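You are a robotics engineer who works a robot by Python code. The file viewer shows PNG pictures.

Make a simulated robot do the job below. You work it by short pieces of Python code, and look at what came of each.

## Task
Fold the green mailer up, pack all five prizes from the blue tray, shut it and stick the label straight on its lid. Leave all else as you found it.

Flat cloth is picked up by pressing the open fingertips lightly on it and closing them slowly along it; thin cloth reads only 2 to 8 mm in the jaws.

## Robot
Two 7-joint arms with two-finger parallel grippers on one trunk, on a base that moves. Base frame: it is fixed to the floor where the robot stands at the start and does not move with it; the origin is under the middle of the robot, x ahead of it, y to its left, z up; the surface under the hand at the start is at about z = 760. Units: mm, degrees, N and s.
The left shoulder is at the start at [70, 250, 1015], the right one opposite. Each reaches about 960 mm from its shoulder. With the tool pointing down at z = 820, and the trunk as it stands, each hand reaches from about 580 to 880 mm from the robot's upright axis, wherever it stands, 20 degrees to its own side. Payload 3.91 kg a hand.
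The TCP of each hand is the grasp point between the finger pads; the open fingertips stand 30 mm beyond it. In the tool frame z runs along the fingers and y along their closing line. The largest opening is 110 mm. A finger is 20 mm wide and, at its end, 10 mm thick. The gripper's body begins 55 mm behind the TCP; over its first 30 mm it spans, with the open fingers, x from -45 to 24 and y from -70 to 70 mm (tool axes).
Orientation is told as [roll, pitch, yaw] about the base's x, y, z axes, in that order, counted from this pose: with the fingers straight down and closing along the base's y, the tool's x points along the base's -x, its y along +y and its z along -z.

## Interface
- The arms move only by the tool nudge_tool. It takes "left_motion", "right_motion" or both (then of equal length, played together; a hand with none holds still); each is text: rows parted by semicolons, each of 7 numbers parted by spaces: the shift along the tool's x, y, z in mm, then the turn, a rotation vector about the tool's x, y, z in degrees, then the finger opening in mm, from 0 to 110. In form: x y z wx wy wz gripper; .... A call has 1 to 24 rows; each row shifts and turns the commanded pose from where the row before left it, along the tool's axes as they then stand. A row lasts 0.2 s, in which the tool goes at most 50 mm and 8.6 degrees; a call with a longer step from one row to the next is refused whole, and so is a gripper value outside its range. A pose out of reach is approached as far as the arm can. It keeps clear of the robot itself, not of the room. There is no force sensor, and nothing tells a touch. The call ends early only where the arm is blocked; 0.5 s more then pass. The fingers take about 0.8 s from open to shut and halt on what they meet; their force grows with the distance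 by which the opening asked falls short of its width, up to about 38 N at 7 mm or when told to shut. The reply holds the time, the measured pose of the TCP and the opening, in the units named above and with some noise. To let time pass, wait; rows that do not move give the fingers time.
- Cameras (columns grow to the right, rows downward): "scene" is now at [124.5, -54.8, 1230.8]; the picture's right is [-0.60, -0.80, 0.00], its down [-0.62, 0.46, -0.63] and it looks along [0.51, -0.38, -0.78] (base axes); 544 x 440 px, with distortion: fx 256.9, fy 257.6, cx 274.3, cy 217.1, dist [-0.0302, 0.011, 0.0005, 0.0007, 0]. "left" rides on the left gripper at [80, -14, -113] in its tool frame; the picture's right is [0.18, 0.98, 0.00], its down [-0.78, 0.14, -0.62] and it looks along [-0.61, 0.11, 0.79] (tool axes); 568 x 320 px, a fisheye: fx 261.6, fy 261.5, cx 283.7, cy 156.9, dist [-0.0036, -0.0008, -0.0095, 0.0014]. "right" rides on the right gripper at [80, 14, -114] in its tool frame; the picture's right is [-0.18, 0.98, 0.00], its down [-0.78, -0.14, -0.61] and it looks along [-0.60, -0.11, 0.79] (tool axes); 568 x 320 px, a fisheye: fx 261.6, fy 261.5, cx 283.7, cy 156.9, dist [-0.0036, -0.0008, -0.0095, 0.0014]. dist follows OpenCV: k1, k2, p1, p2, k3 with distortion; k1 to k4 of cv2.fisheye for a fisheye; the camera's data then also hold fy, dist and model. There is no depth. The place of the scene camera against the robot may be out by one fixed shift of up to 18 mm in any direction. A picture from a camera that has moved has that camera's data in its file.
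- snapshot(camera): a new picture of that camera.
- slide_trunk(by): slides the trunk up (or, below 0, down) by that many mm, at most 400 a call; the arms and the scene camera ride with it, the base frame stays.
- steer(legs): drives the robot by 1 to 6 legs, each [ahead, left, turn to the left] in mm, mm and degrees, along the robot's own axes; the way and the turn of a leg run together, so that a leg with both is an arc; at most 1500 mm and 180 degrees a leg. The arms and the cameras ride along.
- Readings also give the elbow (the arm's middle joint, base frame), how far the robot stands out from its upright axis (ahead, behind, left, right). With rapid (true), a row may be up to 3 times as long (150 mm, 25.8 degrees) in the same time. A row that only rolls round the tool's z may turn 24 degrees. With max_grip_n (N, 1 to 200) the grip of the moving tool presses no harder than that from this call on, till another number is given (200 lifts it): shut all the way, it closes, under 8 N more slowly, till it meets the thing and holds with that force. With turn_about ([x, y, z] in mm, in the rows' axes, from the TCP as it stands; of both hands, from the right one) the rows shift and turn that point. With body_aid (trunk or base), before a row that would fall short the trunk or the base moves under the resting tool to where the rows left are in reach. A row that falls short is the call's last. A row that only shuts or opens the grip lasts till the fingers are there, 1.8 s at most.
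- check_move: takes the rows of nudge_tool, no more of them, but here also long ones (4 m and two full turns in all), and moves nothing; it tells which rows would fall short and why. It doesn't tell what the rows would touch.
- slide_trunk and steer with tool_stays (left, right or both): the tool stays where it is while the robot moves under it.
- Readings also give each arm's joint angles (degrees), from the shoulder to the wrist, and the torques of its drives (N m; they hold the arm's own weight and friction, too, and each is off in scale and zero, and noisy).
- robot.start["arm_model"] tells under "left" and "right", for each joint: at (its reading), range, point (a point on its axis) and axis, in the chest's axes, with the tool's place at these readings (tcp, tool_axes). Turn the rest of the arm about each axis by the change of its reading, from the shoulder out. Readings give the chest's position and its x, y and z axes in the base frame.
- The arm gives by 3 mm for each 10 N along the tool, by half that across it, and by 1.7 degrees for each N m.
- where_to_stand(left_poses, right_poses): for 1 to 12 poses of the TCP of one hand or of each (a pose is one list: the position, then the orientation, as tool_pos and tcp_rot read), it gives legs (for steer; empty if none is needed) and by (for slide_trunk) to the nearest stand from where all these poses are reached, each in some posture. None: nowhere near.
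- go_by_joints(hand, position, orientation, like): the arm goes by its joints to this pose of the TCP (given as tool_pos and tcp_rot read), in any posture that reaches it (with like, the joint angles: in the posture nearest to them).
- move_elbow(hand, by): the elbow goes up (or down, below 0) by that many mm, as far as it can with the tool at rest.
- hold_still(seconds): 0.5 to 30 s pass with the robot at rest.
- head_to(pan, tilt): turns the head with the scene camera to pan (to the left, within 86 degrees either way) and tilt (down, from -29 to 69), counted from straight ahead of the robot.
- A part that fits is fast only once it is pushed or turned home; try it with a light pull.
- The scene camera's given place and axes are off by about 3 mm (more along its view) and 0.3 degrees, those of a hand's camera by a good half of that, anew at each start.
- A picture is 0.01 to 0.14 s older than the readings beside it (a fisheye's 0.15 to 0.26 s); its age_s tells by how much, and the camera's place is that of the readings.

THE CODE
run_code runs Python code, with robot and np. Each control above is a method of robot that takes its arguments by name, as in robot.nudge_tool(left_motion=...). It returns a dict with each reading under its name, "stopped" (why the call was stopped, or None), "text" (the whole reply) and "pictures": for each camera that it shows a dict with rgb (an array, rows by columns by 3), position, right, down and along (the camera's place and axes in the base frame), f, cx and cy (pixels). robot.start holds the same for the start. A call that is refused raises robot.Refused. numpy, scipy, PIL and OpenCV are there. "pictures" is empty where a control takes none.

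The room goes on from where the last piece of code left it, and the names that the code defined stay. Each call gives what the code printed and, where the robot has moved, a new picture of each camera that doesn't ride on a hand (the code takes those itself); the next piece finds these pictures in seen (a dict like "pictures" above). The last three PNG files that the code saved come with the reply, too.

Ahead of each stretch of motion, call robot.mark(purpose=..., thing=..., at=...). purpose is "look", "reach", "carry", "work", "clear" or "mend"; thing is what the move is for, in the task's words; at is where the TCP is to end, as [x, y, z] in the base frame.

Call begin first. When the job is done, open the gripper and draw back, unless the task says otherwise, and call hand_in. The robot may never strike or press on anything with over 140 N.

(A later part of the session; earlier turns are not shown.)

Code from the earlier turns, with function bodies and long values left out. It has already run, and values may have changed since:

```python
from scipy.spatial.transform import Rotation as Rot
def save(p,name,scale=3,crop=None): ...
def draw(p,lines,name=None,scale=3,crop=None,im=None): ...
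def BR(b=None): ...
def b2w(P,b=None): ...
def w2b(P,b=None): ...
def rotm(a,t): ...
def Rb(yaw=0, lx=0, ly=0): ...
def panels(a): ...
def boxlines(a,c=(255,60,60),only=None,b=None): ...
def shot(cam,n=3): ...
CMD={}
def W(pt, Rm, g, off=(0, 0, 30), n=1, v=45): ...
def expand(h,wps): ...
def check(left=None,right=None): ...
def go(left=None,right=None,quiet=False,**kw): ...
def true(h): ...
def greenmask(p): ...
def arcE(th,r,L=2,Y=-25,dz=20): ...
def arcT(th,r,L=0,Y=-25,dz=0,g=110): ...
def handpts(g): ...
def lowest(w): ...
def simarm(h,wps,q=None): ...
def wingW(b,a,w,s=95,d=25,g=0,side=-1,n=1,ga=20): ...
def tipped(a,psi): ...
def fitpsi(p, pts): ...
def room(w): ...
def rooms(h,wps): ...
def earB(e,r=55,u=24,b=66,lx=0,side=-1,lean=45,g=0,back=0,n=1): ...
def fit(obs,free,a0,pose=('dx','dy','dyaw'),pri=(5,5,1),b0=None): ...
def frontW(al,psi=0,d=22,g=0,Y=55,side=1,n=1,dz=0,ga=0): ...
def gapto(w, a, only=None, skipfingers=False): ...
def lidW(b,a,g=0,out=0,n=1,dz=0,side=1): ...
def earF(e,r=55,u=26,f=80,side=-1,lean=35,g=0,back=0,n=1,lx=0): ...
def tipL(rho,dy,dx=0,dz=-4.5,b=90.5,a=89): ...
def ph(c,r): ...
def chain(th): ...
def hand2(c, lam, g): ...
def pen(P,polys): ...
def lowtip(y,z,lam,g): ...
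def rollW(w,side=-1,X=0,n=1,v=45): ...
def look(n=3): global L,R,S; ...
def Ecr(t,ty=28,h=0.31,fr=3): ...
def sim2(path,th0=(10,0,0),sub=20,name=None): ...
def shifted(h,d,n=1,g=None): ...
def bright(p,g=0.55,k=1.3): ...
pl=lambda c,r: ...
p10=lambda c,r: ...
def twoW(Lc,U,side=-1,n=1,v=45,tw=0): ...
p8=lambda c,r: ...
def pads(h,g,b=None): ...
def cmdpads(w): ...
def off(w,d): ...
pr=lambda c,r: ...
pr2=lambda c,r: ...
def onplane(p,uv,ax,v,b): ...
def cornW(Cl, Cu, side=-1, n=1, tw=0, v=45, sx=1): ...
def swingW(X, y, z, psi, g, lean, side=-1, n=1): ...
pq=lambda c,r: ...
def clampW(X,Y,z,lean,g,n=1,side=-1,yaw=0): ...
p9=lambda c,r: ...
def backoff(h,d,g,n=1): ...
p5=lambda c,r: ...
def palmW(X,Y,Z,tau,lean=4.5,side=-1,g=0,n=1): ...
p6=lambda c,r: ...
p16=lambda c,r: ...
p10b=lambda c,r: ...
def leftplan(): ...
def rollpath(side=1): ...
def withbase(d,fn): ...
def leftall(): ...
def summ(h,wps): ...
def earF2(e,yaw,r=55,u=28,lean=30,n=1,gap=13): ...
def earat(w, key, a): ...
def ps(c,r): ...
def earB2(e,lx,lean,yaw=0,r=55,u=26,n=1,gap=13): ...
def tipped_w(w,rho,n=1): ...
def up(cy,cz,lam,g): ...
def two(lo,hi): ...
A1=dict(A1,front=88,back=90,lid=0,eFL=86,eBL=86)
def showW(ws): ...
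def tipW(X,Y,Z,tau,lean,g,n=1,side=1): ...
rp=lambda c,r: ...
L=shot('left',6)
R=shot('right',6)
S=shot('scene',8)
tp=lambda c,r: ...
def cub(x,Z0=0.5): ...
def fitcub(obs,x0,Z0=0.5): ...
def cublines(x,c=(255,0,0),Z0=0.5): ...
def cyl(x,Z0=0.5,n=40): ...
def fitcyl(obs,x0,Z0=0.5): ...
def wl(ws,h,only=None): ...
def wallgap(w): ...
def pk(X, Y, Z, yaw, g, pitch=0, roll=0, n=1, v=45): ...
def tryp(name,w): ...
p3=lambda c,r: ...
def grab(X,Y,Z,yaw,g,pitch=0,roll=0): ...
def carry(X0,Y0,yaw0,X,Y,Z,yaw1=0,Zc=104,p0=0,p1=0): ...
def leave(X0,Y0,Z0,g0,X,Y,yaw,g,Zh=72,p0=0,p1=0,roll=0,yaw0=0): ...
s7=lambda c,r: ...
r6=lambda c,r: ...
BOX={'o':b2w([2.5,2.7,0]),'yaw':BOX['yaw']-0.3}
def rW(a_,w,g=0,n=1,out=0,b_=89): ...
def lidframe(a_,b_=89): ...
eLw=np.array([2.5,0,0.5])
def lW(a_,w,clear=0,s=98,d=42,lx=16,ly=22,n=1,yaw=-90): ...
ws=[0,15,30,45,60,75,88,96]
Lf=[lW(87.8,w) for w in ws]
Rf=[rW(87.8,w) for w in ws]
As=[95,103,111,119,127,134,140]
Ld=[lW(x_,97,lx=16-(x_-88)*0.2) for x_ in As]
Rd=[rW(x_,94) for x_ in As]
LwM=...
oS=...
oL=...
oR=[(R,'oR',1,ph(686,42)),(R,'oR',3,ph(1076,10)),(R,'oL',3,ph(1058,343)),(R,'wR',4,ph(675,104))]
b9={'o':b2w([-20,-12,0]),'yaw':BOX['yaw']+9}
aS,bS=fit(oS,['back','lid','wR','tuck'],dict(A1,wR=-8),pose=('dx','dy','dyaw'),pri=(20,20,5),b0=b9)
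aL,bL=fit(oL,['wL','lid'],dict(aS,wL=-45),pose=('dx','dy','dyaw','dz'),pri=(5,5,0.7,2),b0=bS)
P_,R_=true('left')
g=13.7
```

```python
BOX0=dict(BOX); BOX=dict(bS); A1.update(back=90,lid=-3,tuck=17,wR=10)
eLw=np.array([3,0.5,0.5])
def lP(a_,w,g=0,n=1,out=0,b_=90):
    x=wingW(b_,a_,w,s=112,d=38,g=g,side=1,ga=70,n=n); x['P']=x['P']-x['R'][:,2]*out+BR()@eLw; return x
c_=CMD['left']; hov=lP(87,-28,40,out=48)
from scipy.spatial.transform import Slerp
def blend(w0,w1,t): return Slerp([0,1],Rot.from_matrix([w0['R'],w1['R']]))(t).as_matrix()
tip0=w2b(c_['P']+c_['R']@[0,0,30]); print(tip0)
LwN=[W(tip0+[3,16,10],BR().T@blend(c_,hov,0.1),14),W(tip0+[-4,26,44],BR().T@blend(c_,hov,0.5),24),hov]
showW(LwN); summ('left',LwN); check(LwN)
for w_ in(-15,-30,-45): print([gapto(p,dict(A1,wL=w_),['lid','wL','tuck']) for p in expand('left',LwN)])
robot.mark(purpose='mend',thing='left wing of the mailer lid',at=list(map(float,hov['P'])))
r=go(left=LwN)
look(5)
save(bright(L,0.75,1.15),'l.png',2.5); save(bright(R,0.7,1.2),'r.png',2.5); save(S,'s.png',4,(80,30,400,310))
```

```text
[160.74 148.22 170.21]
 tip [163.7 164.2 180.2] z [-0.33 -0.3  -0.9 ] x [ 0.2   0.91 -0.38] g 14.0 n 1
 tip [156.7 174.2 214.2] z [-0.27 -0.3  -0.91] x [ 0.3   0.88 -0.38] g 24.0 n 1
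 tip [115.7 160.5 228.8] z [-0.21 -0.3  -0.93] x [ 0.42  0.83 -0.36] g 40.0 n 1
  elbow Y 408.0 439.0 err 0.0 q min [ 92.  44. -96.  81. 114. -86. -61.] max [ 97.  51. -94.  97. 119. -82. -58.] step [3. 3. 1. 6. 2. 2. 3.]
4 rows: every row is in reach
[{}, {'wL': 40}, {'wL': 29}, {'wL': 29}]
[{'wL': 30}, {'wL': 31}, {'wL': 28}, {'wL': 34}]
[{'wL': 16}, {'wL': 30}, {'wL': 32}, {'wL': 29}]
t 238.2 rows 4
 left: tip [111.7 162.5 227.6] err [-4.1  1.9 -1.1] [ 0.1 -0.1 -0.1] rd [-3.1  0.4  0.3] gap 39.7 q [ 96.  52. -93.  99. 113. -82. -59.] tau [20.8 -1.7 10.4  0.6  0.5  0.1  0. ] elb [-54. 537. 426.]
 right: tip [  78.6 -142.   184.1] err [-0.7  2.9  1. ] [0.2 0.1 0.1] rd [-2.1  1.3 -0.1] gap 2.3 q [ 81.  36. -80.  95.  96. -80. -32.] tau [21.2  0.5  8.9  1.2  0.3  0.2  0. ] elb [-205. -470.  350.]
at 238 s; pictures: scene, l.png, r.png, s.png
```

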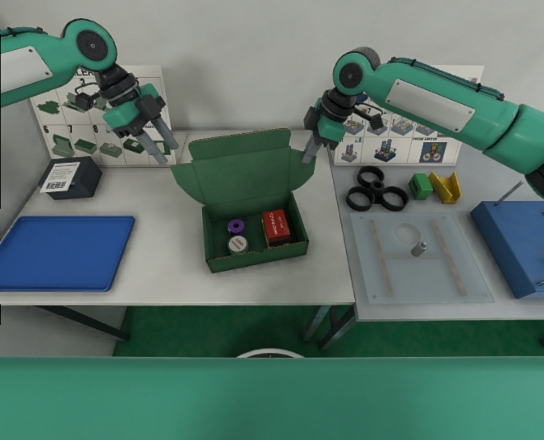

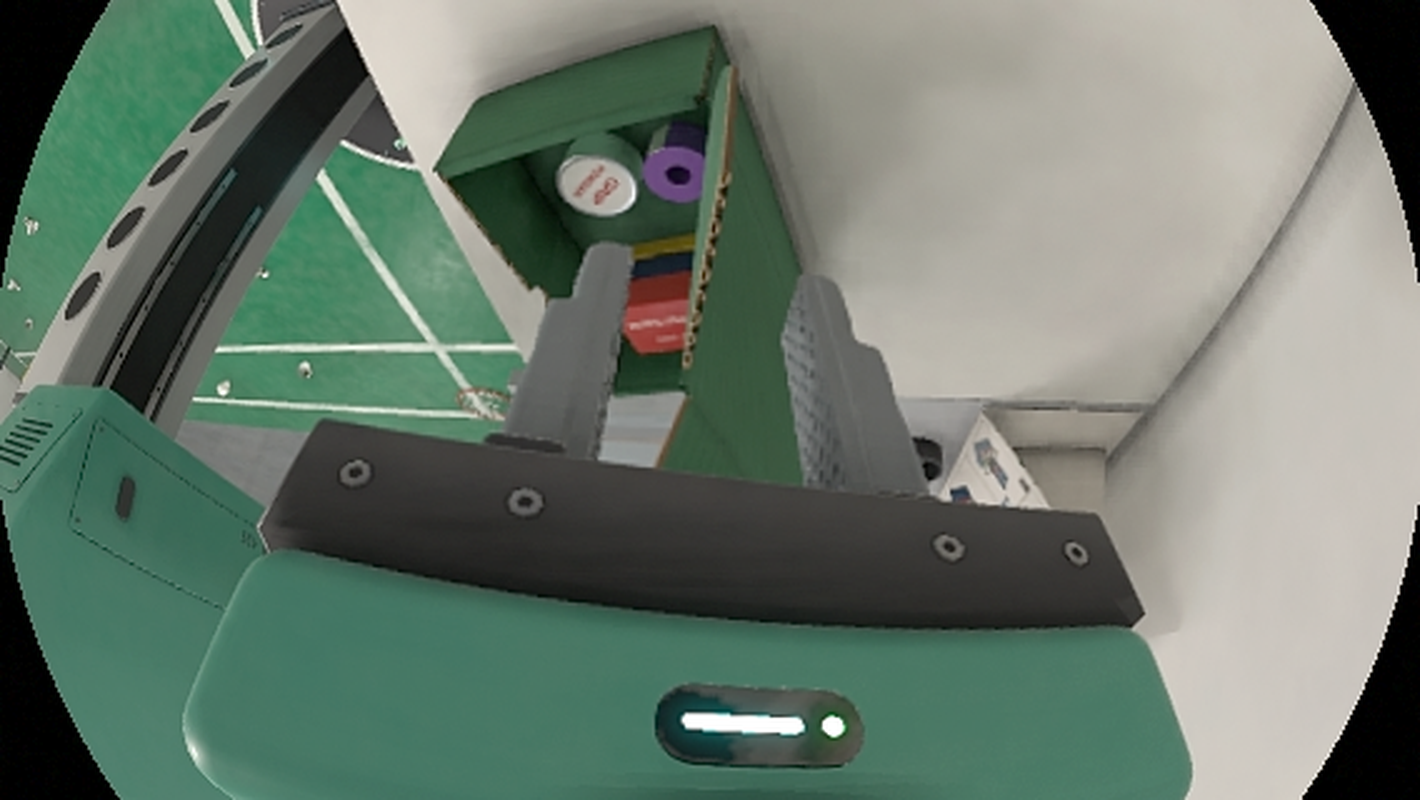

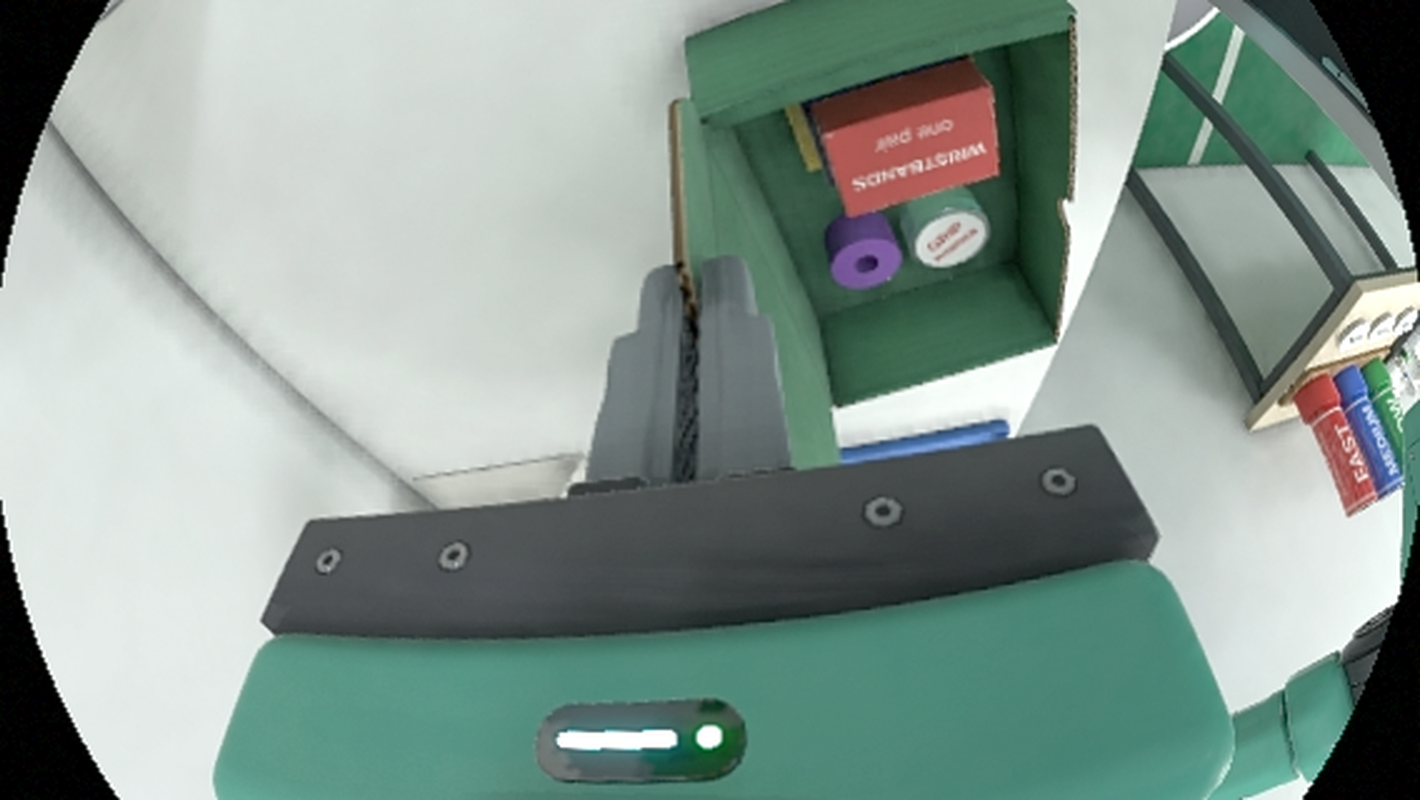

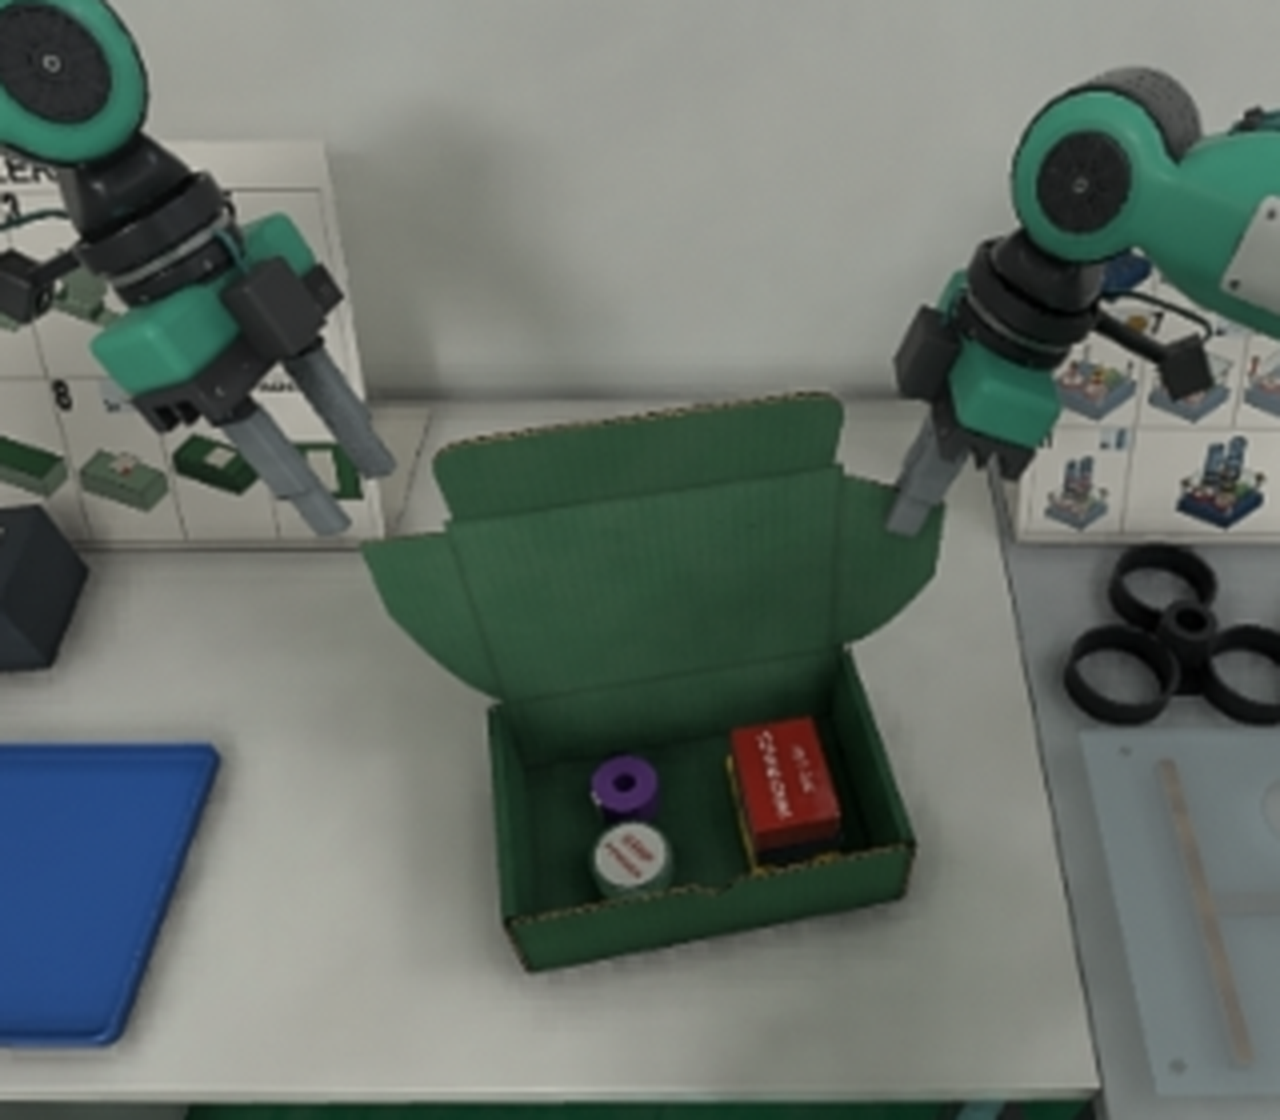

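```python
oL=[(L,'oL',1,ph(714,27)),(L,'oL',0,ph(477,100)),(L,'oL',3,ph(434,171)),(L,'wL',4,ph(736,68)),(L,'wL',5,ph(727,177)),(L,'wL',6,ph(688,367)),(L,'tuck',(6,7),ph(672,435)),(L,'back',0,ph(803,274))]
aL,bL=fit(oL,['wL','lid','tuck','back'],dict(A1,wL=-28),pose=('dx','dy','dyaw','dz'),pri=(5,5,0.7,2))
print(w2b(b2w(panels(aL)['wL'],bL)).round(1))
# wanted true pose in the hand camera's frame -> command
Bkeep=BOX; BOX=bL; want=wingW(aL['back'],aL['back']+aL['lid'],aL['wL'],s=112,d=38,g=22,side=1,ga=70); BOX=Bkeep
P_,R_=true('left'); dP=CMD['left']['P']-P_
pinL=dict(want,P=want['P']+dP); print('cmd tip',w2b(pinL['P']+pinL['R']@[0,0,30]).round(1),'model',w2b(lP(87,aL['wL'])['P']+lP(87,aL['wL'])['R']@[0,0,30]).round(1))
robot.mark(purpose='reach',thing='left wing of the mailer lid',at=list(map(float,pinL['P'])))
r=go(left=[dict(pinL,P=pinL['P']-pinL['R'][:,2]*12,g=30,n=2),dict(pinL,g=20,n=1),dict(pinL,g=0,n=2)])
look(5)
save(bright(L,0.75,1.15),'l.png',2.5); save(bright(R,0.7,1.2),'r.png',2.5); save(S,'s.png',4,(80,30,400,310))
```

```text
{'wL': -28.5, 'lid': 2.9, 'tuck': 12.4, 'back': 85.1, 'dx': -4.7, 'dy': 3.3, 'dyaw': -0.1, 'dz': -4.5} res [ 0.   0.7  0.6 -0.1  0.1 -0.5  0.4  0.3  0.2 -3.1 -1.5 -0.4  0.   1.4 10.9]
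[[ 80.9 115.1  72.2]
 [ 85.8 123.8  73. ]
 [ 95.2 140.5  83.7]
 [105.1 157.2 105.4]
 [113.8 171.2 135.1]
 [115.7 171.2 192.1]
 [ 85.8 115.1 216.1]]
cmd tip [107.  146.5 180.3] model [106.  145.9 184.1]
t 240.9 rows 5
 left: tip [103.3 147.9 177.9] err [-3.8  1.5 -2.4] [-0.3 -0.4  0.1] rd [-4.4  1.  -1.1] gap 2.0 q [ 94.  51. -97. 101. 110. -75. -59.] tau [21.6 -1.2 10.5  0.8  0.2  0.2 -0. ] elb [-46. 535. 406.]
 right: tip [  78.3 -142.   184.1] err [-1.   2.9  0.9] [0.3 0.  0.2] rd [-2.4  1.3 -0.1] gap 2.3 q [ 82.  36. -80.  96.  96. -80. -32.] tau [21.   1.2  9.   0.8  0.   0.2  0. ] elb [-203. -472.  350.]
at 241 s; pictures: scene, l.png, r.png, s.png
```

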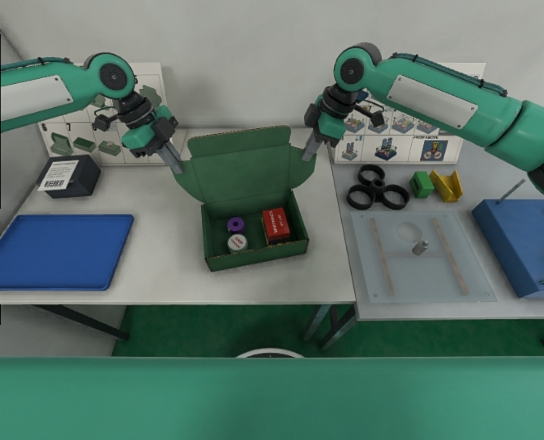

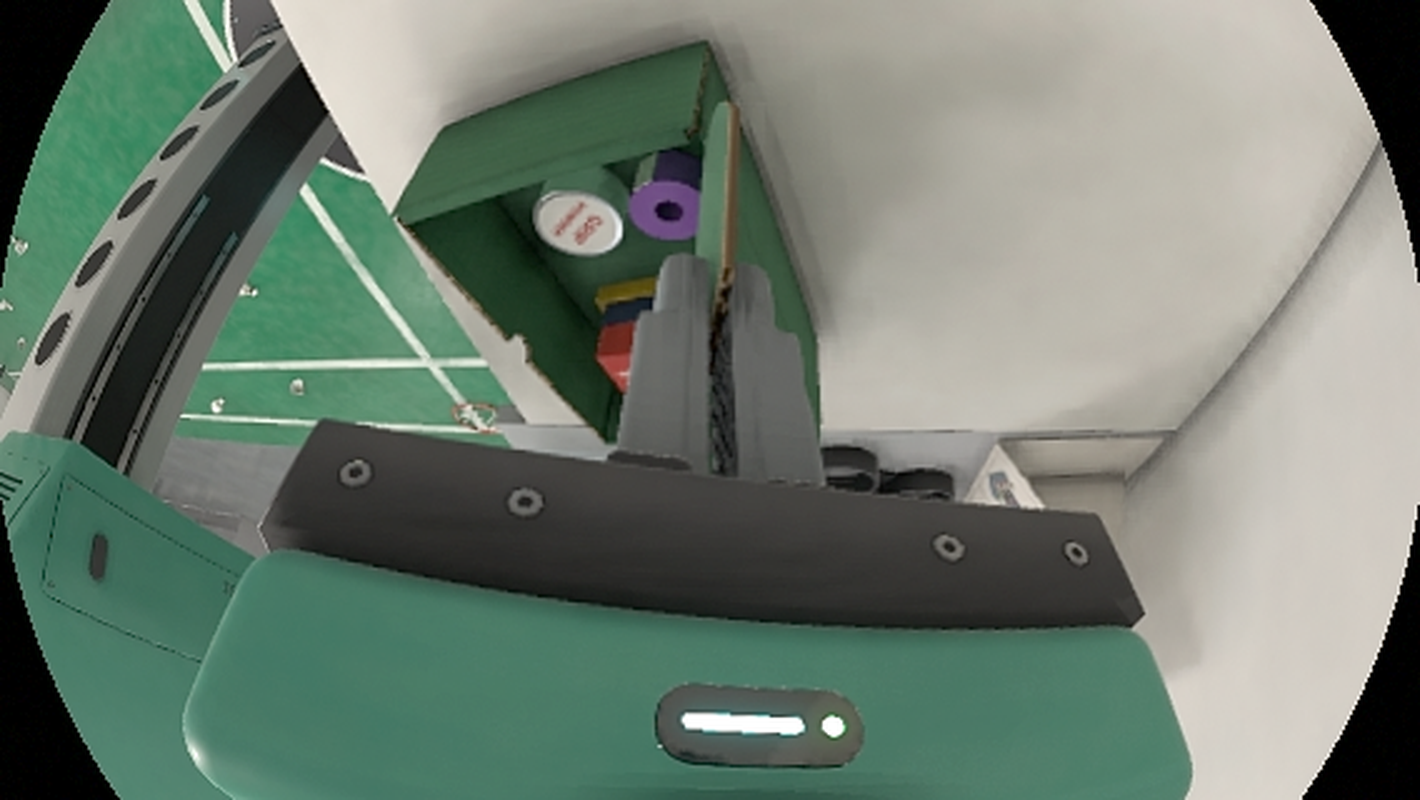

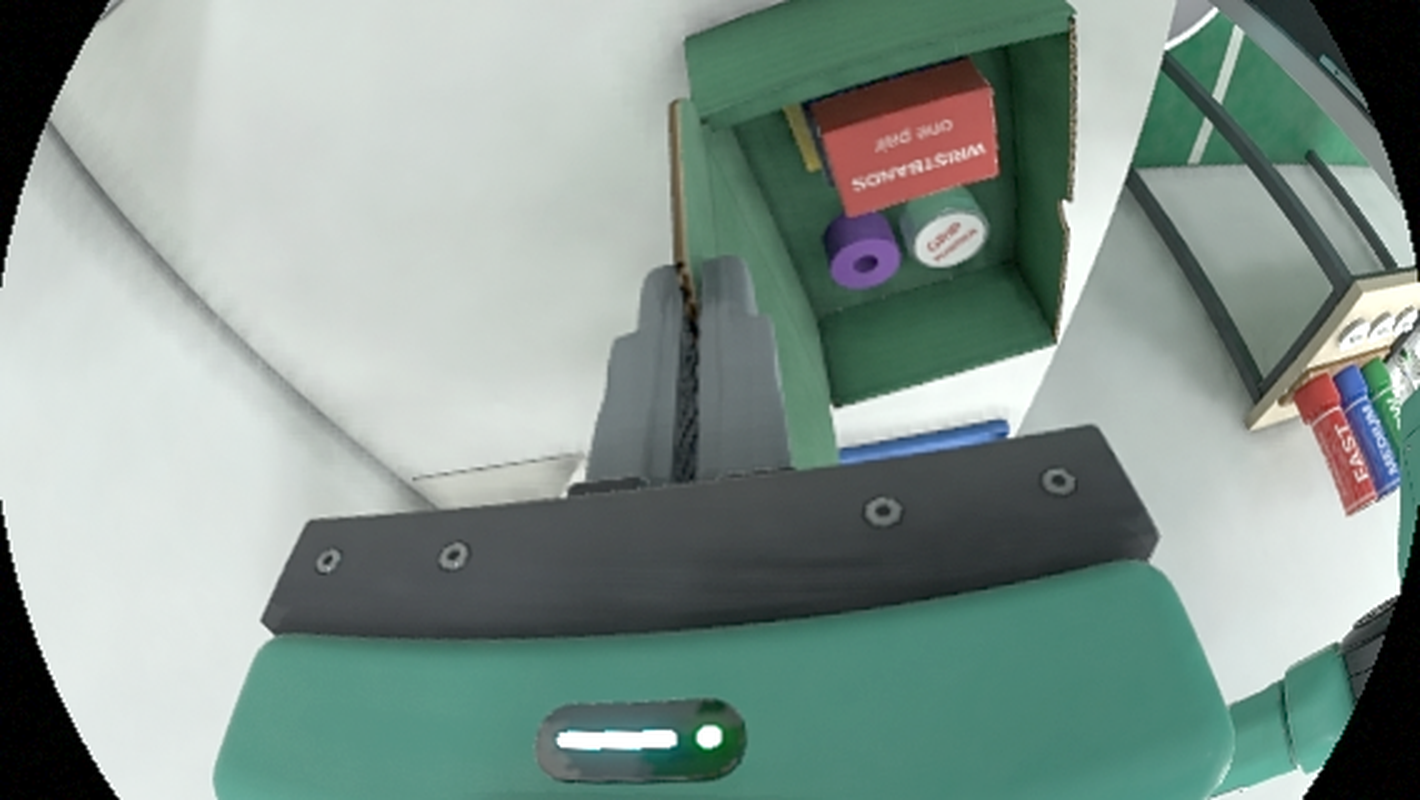

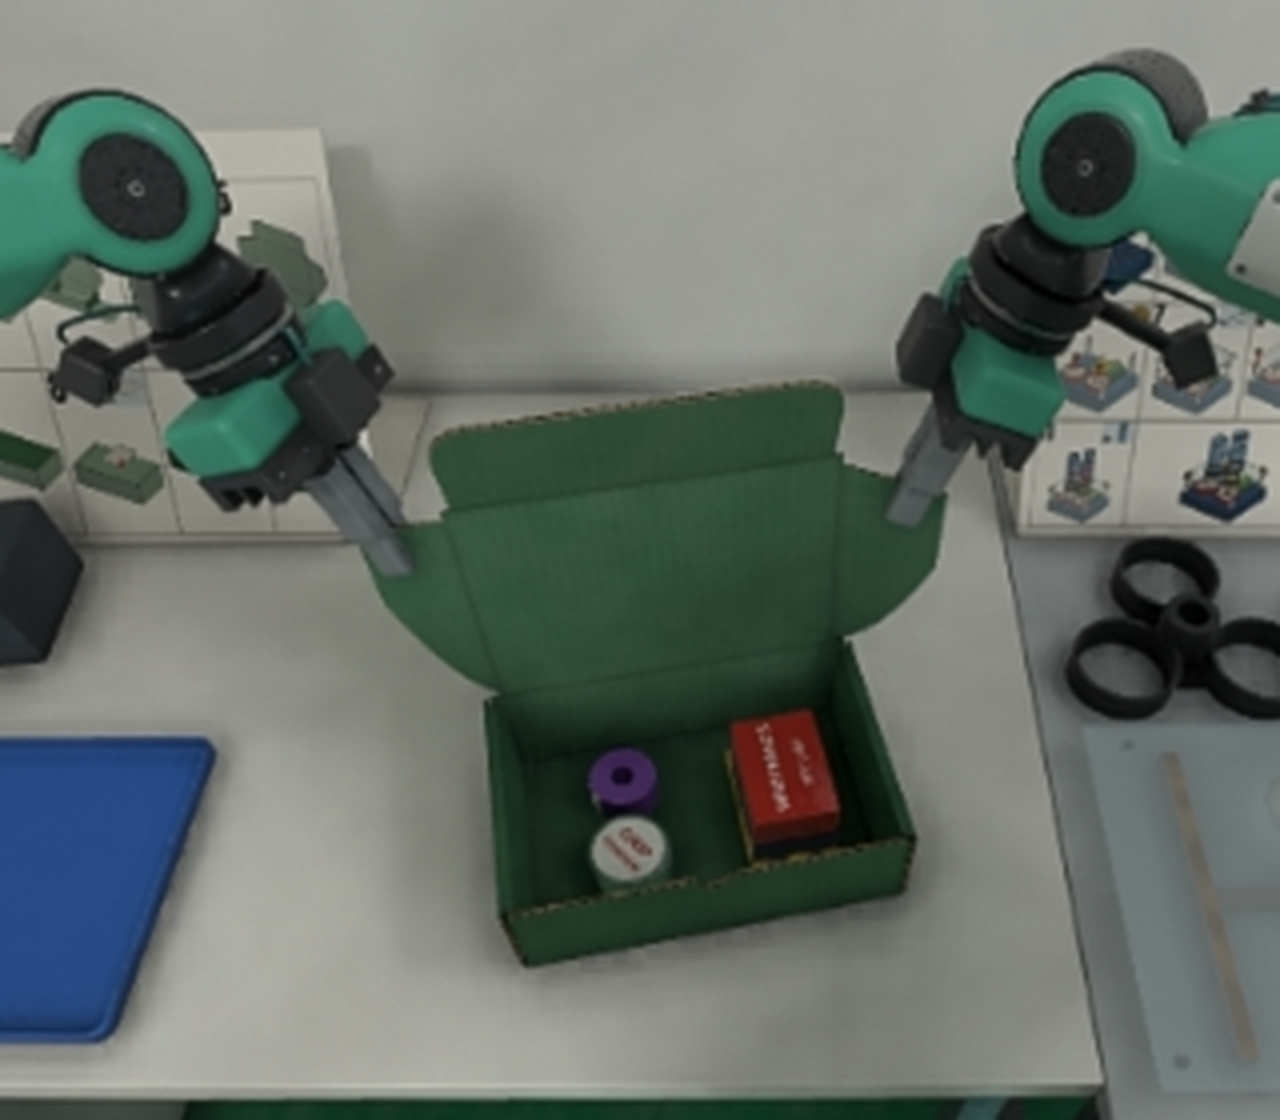

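```python
oL=[(L,'oL',1,ph(708,42)),(L,'oL',0,ph(444,127)),(L,'oL',3,ph(394,214)),(L,'wL',4,ph(735,104)),(L,'wL',5,ph(728,273)),(L,'oL',2,ph(690,129)),(L,'front',(1,2),ph(470,290)),(L,'front',(1,2),ph(590,420))]
oR=[(R,'oR',1,ph(686,42)),(R,'oR',3,ph(1076,10)),(R,'oL',3,ph(1056,342)),(R,'wR',4,ph(675,104)),(R,'wR',5,ph(681,266)),(R,'oR',2,ph(700,113)),(R,'oL',2,ph(835,406))]
a0=dict(A1,back=88.5,lid=-1.5,wL=-28,wR=11,front=89.5)
aL,bL=fit(oL,['wL','lid'],a0,pose=('dx','dy','dyaw','dz'),pri=(5,5,0.7,3))
aR,bR=fit(oR,['wR','lid'],a0,pose=('dx','dy','dyaw','dz'),pri=(5,5,0.7,3))
REL={}
for h,a_,b_,k in(('left',aL,bL,'wL'),('right',aR,bR,'wR')):
    P_,R_=true(h); q=(b2w(panels(a_)[k],b_)-P_)@R_; print(h,'wing in tool',q.round(1).tolist())
    e=(q[6]-q[0])/np.linalg.norm(q[6]-q[0]); t=np.array([0,0,30.])-q[0]; print('  s',(t@e+3.5).round(1),'d',np.linalg.norm(t-(t@e)*e).round(1),'axis',e.round(3))
    print('  box in command frame',w2b(b_['o']+CMD[h]['P']-P_).round(1),round(b_['yaw']-BOX['yaw'],2))
draw(bright(L,0.75,1.15),boxlines(aL,b=bL,only=['wL','lid','oL','back','front']),'a.png',5,(140,0,350,200));draw(bright(R,0.7,1.2),boxlines(aR,b=bR,only=['wR','lid','oR','back','front','oL']),'b.png',5,(240,0,450,200))
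```

```text
{'wL': -31.0, 'lid': 0.4, 'dx': 0.9, 'dy': 4.1, 'dyaw': 0.3, 'dz': -2.5} res [ 0.6 -0.3  0.2  1.2 -0.1  0.9  0.7  2.7 -0.6 -2.2  1.2 -2.1  2.2  1.5]
{'wR': 12.5, 'lid': -2.1, 'dx': -0.6, 'dy': 5.6, 'dyaw': -0.2, 'dz': 1.0} res [ 0.1 -1.1  0.   0.5  0.9  0.6  1.   0.3 -1.  -1.6 -0.7  2.2  0.6  0.8]
left wing in tool [[1.6, -2.0, 140.3], [10.6, -1.6, 135.8], [24.5, -0.9, 118.9], [34.6, -0.3, 91.6], [39.1, 0.2, 57.9], [19.2, -0.0, 4.5], [-48.8, -2.6, 5.4]]
  s 107.3 d 37.2 axis [-0.35 -0.   -0.94]
  box in command frame [ 4.8  2.6 -0.1] 0.25
right wing in tool [[4.0, 1.3, 141.8], [13.0, 1.5, 137.3], [26.8, 1.5, 120.2], [36.7, 1.2, 92.9], [40.9, 0.8, 59.1], [20.5, -0.4, 5.9], [-47.5, -1.8, 7.3]]
  s 109.3 d 36.2 axis [-0.36 -0.02 -0.93]
  box in command frame [0.4 2.7 0.1] -0.21
at 241 s; pictures: a.png, b.png
```

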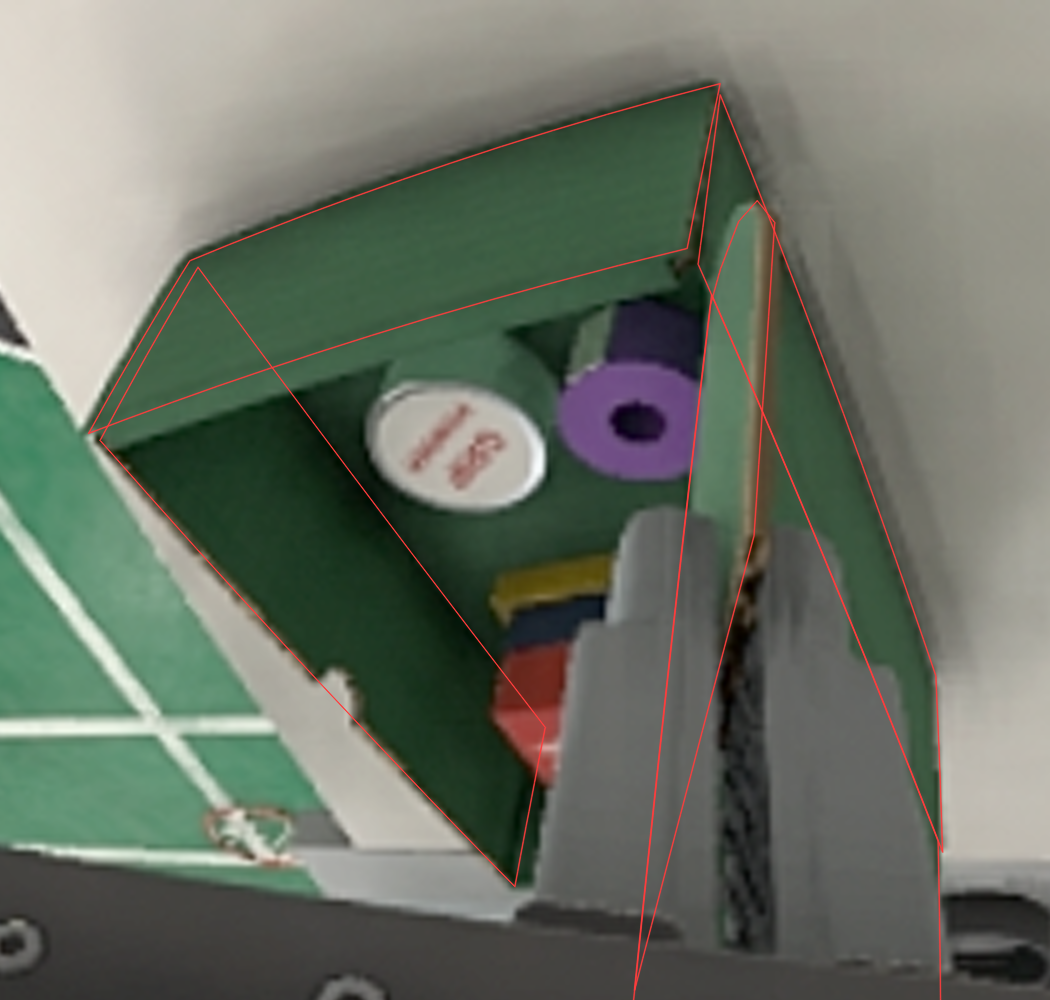

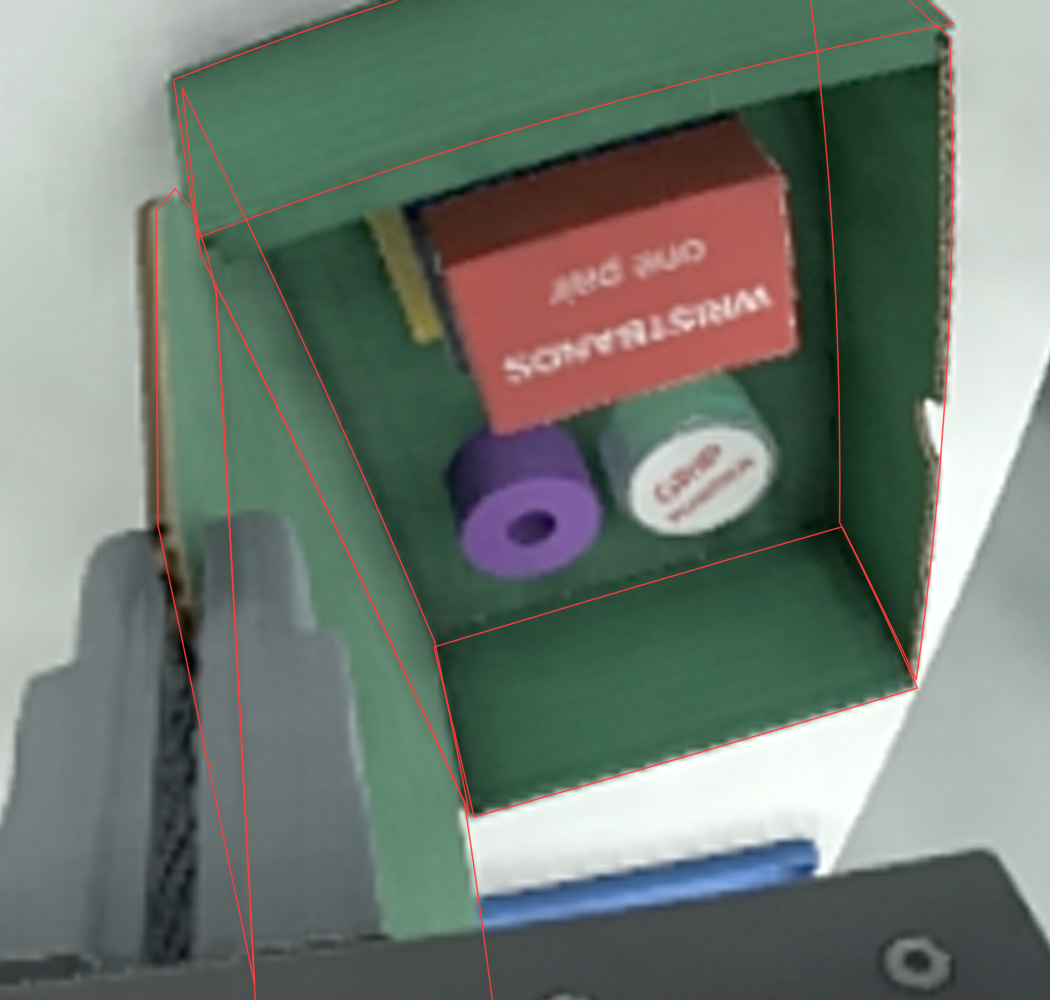

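```python
ax_t=np.array([-0.345,0,-0.9386]); ax_t/=np.linalg.norm(ax_t)
root={'left':np.array([2.0,0,140.3])-3.5*ax_t,'right':np.array([3.3,0,141.6])-3.5*ax_t}
C0={h:dict(P=CMD[h]['P'].copy(),R=CMD[h]['R'].copy()) for h in root}
Hh={h:C0[h]['P']+C0[h]['R']@root[h] for h in root}; Ax={h:C0[h]['R']@ax_t for h in root}
print({h:(w2b(Hh[h]).round(1),(Ax[h]@BR()).round(3)) for h in root},np.linalg.norm(Hh['left']-Hh['right']))
mid={h:Hh[h]+100*Ax[h] for h in root}; ey=mid['left']-mid['right']; ey[2]=0; print('span',np.linalg.norm(ey)); ey/=np.linalg.norm(ey)
yaw_now=np.degrees(np.arctan2(-ey[0],ey[1])); print('yaw',yaw_now,BOX['yaw'])
def wang(h,Rm,ey):
    o=Rm@np.array([0.9386,0,-0.345]); s_=1 if h=='left' else -1; ex=np.array([ey[1],-ey[0],0]); return np.degrees(np.arctan2(-o@ex,s_*o@ey))
w0={h:wang(h,C0[h]['R'],ey) for h in root}; print(w0)
def rot_about(w,p,ax,deg):
    Rr=rotm(ax,np.radians(deg)); return dict(P=p+Rr@(w['P']-p),R=Rr@w['R'],g=0,n=1)
dpsi=BOX0['yaw']-0.5-yaw_now; WF=94.5
def phase1(h,u):
    s_=1 if h=='left' else -1
    return rot_about(rot_about(C0[h],Hh[h],Ax[h],s_*(WF-w0[h])*u),mid['right'],[0,0,1],dpsi*u)
N=15; P1={h:[phase1(h,(i+1)/N) for i in range(N)] for h in root}
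Rz=rotm([0,0,1],np.radians(dpsi)); H1={h:mid['right']+Rz@(Hh[h]-mid['right']) for h in root}; ey1=Rz@ey; Hc=(H1['left']+H1['right'])/2
BOXn={'o':Hc-np.array([ey1[1],-ey1[0],0])*80.5,'yaw':yaw_now+dpsi}; BOXn['o'][2]=BOX['o'][2]; print(BOXn,BOX0,'hinge Z',w2b(Hc)[2])
a_now=np.degrees(np.arctan2(Ax['left'][2]+Ax['right'][2],(Ax['left']+Ax['right'])@np.array([ey[1],-ey[0],0]))); print('a',a_now)
def phase2(h,a_): return rot_about(P1[h][-1],Hc,-ey1,a_-a_now)
P2={h:[phase2(h,x_) for x_ in np.linspace(a_now,140,8)[1:]] for h in root}
for h in root: summ(h,P1[h]+P2[h])
check(P1['left']+P2['left'],P1['right']+P2['right'])
Bk=BOX; BOX=BOXn
for h in root: showW([P1[h][-1],P2[h][-1]]); print(gapto(P1[h][-1],dict(A1,back=89,lid=a_now-89),['lid','tuck']),lowest(P2[h][-1]))
BOX=Bk
```

```text
{'left': (array([ 86.1, 115.1,  73.1]), array([ 0.03, -0.  ,  1.  ])), 'right': (array([  82.7, -110. ,   73.7]), array([ 0.04, -0.  ,  1.  ]))} 225.1362020250746
span 225.24257357553304
yaw 7.636817744709392 8.362089404292206
{'left': np.float64(-27.936767720139493), 'right': np.float64(11.460729720979462)}
{'o': array([ 430.81, -368.09,  762.84]), 'yaw': np.float64(-2.831995536132659)} {'o': array([ 428.75, -367.33,  762.84]), 'yaw': np.float64(-2.3319955361326588)} hinge Z 73.40720418089346
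a 87.96634020374904
  elbow Y 387.0 460.0 err 0.1 q min [  74.   40. -121.  102.  -14. -102.  -51.] max [102.  55. -97. 140. 109. -65. 118.] step [11.  3.  4.  7. 16.  6. 11.]
  elbow Y -587.0 -430.0 err 0.1 q min [  82.   13. -130.   97.    8. -108.  -25.] max [ 94.  38. -80. 132.  95. -76. 136.] step [ 3.  5.  8.  7. 10.  7.  9.]
22 rows: every row is in reach
 tip [ 48.3 109.5 181.9] z [ 0.31  0.03 -0.95] x [-0.95 -0.07 -0.31] g 0 n 1
 tip [-24.9 109.5 114.8] z [ 0.94  0.03 -0.34] x [-0.33 -0.07 -0.94] g 0 n 1
{'lid': 26, 'tuck': 10} 58.033363282808864
 tip [  49.1 -110.2  184.4] z [ 0.31 -0.02 -0.95] x [-0.95  0.07 -0.31] g 0 n 1
 tip [ -26.3 -110.2  116.9] z [ 0.94 -0.02 -0.34] x [-0.34  0.07 -0.94] g 0 n 1
{'lid': 25, 'tuck': 10} 61.07595448519635
at 241 s; pictures: scene
```

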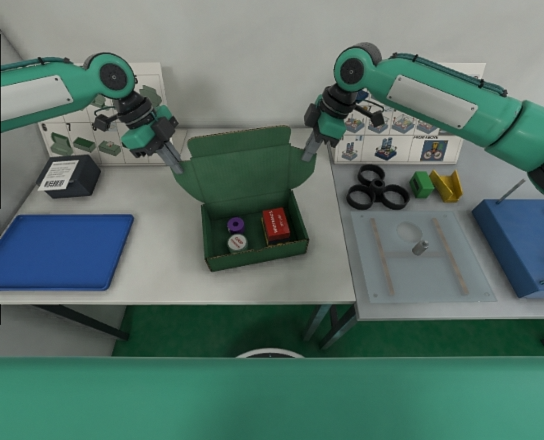

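```python
robot.mark(purpose='work',thing='wings of the mailer lid',at=list(map(float,P1['left'][-1]['P'])))
BOX=BOXn
r=go(left=P1['left'],right=P1['right'])
look(5)
save(bright(L,0.75,1.15),'l.png',2.5); save(bright(R,0.7,1.2),'r.png',2.5); save(S,'s.png',4,(80,30,400,310))
```

```text
t 244.3 rows 15
 left: tip [ 45.3 108.5 180.9] err [-3.2 -0.8 -1.1] [-0.4 -0.4 -0.1] rd [-3.5  1.4 -0.3] gap 2.3 q [ 100.   43. -104.  119.   74.  -78.   84.] tau [21.  -1.4 10.9  0.8 -0.4  0.3  0.1] elb [-138.  453.  448.]
 right: tip [  48.1 -110.   185.5] err [-1.2  0.1  1.1] [ 0.1 -0.3 -0.1] rd [-0.3  0.6 -0.2] gap 2.3 q [ 84.  26. -85. 110.  68. -93.  85.] tau [21.7 -1.3  9.5  0.8 -0.1  0.  -0. ] elb [ -97. -463.  364.]
at 244 s; pictures: scene, l.png, r.png, s.png
```

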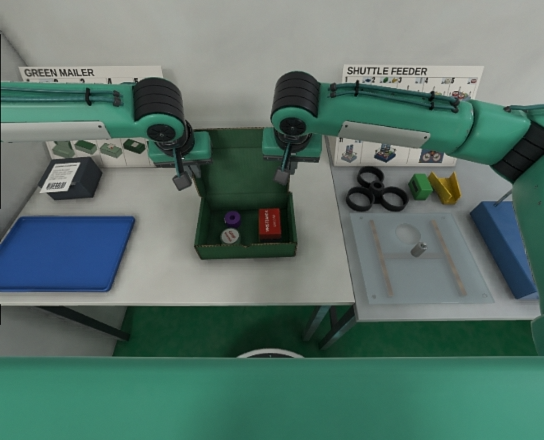

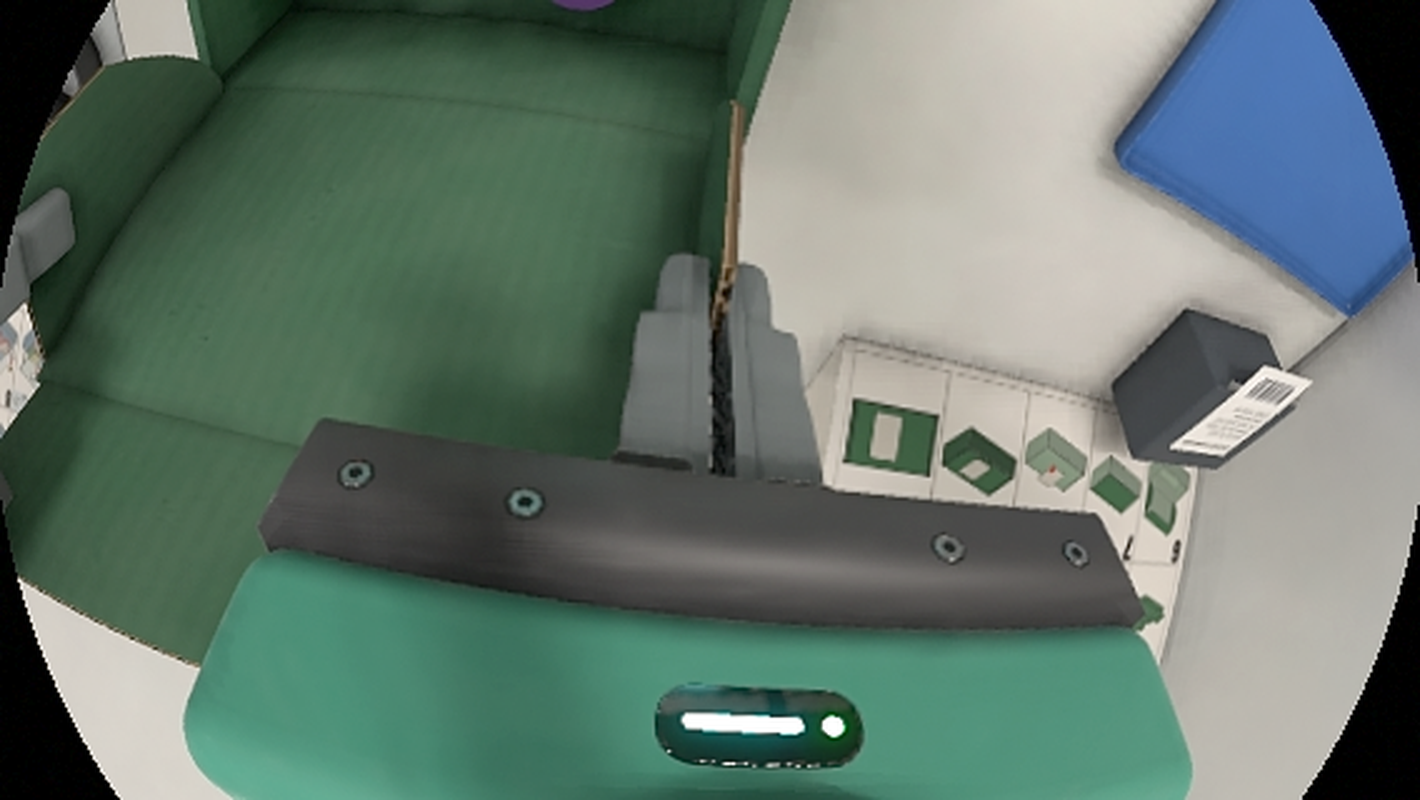

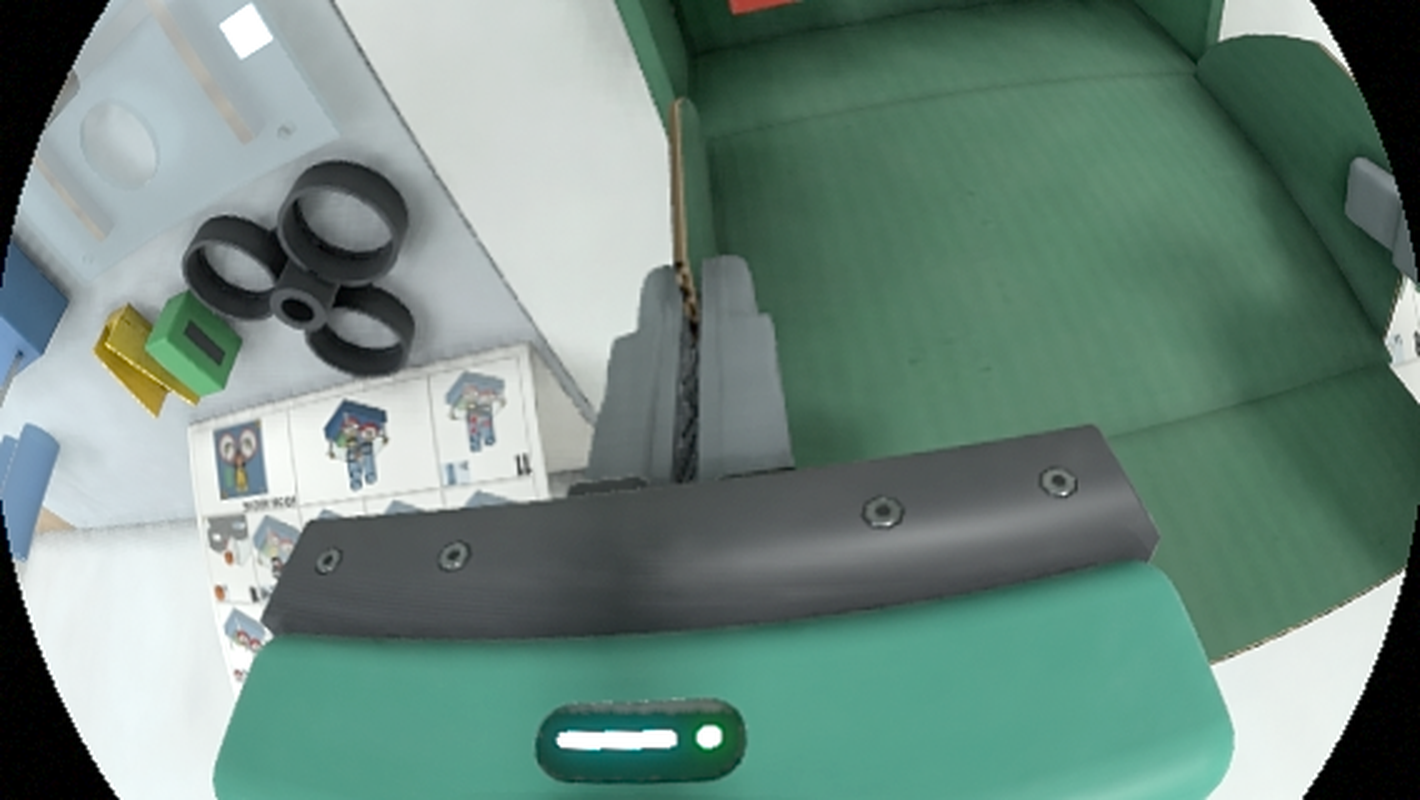

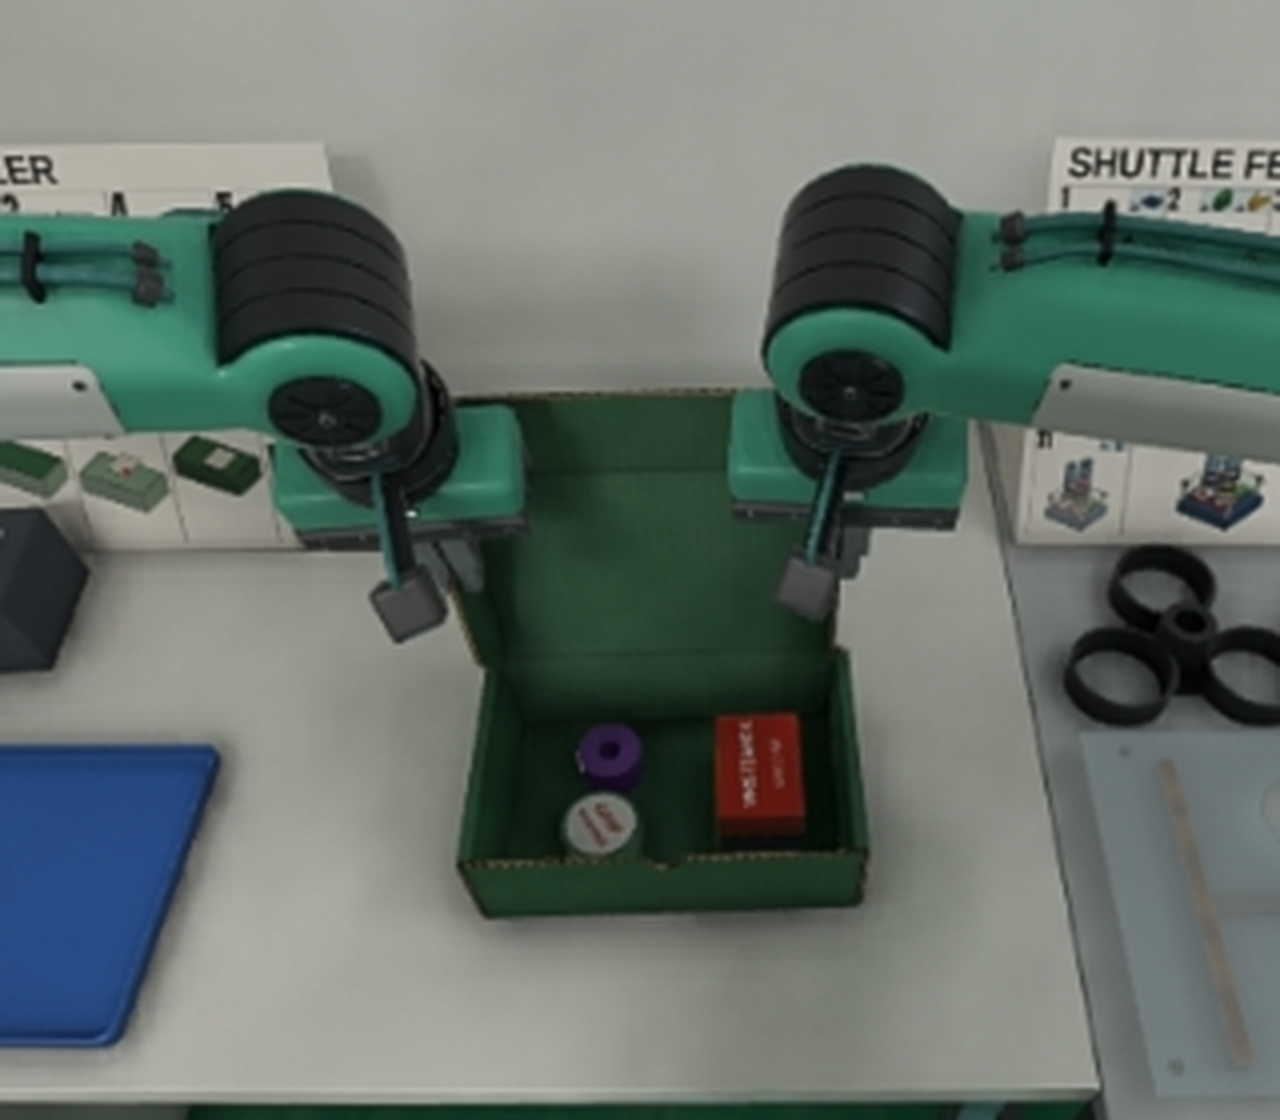

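```python
LPoster=shot('left',10)
robot.mark(purpose='work',thing='lid of the green mailer',at=list(map(float,P2['left'][-1]['P'])))
r=go(left=P2['left'][:4],right=P2['right'][:4])
look(5)
save(bright(L,0.75,1.15),'l.png',2.5); save(bright(R,0.7,1.2),'r.png',2.5); save(S,'s.png',4,(80,30,400,310))
```

```text
t 245.6 rows 4
 left: tip [ -2.1 109.3 151.8] err [-1.  -0.1 -0.1] [-0.3 -0.6  0.1] rd [-3.2  0.9  1.7] gap 2.3 q [  91.   44. -114.  139.   25.  -88.  112.] tau [16.7 -1.2  8.   4.6 -1.   0.2  0.2] elb [-137.  457.  396.]
 right: tip [  -4.8 -107.3  156.5] err [-3.1  2.8  2.2] [ 0.3 -0.2  0. ] rd [-2.7  2.4  0.6] gap 2.3 q [ 80.  26. -99. 130.  28. -98. 107.] tau [17.4 -0.4  7.6  2.3 -0.4  0.1  0. ] elb [ -98. -464.  337.]
at 246 s; pictures: scene, l.png, r.png, s.png
```

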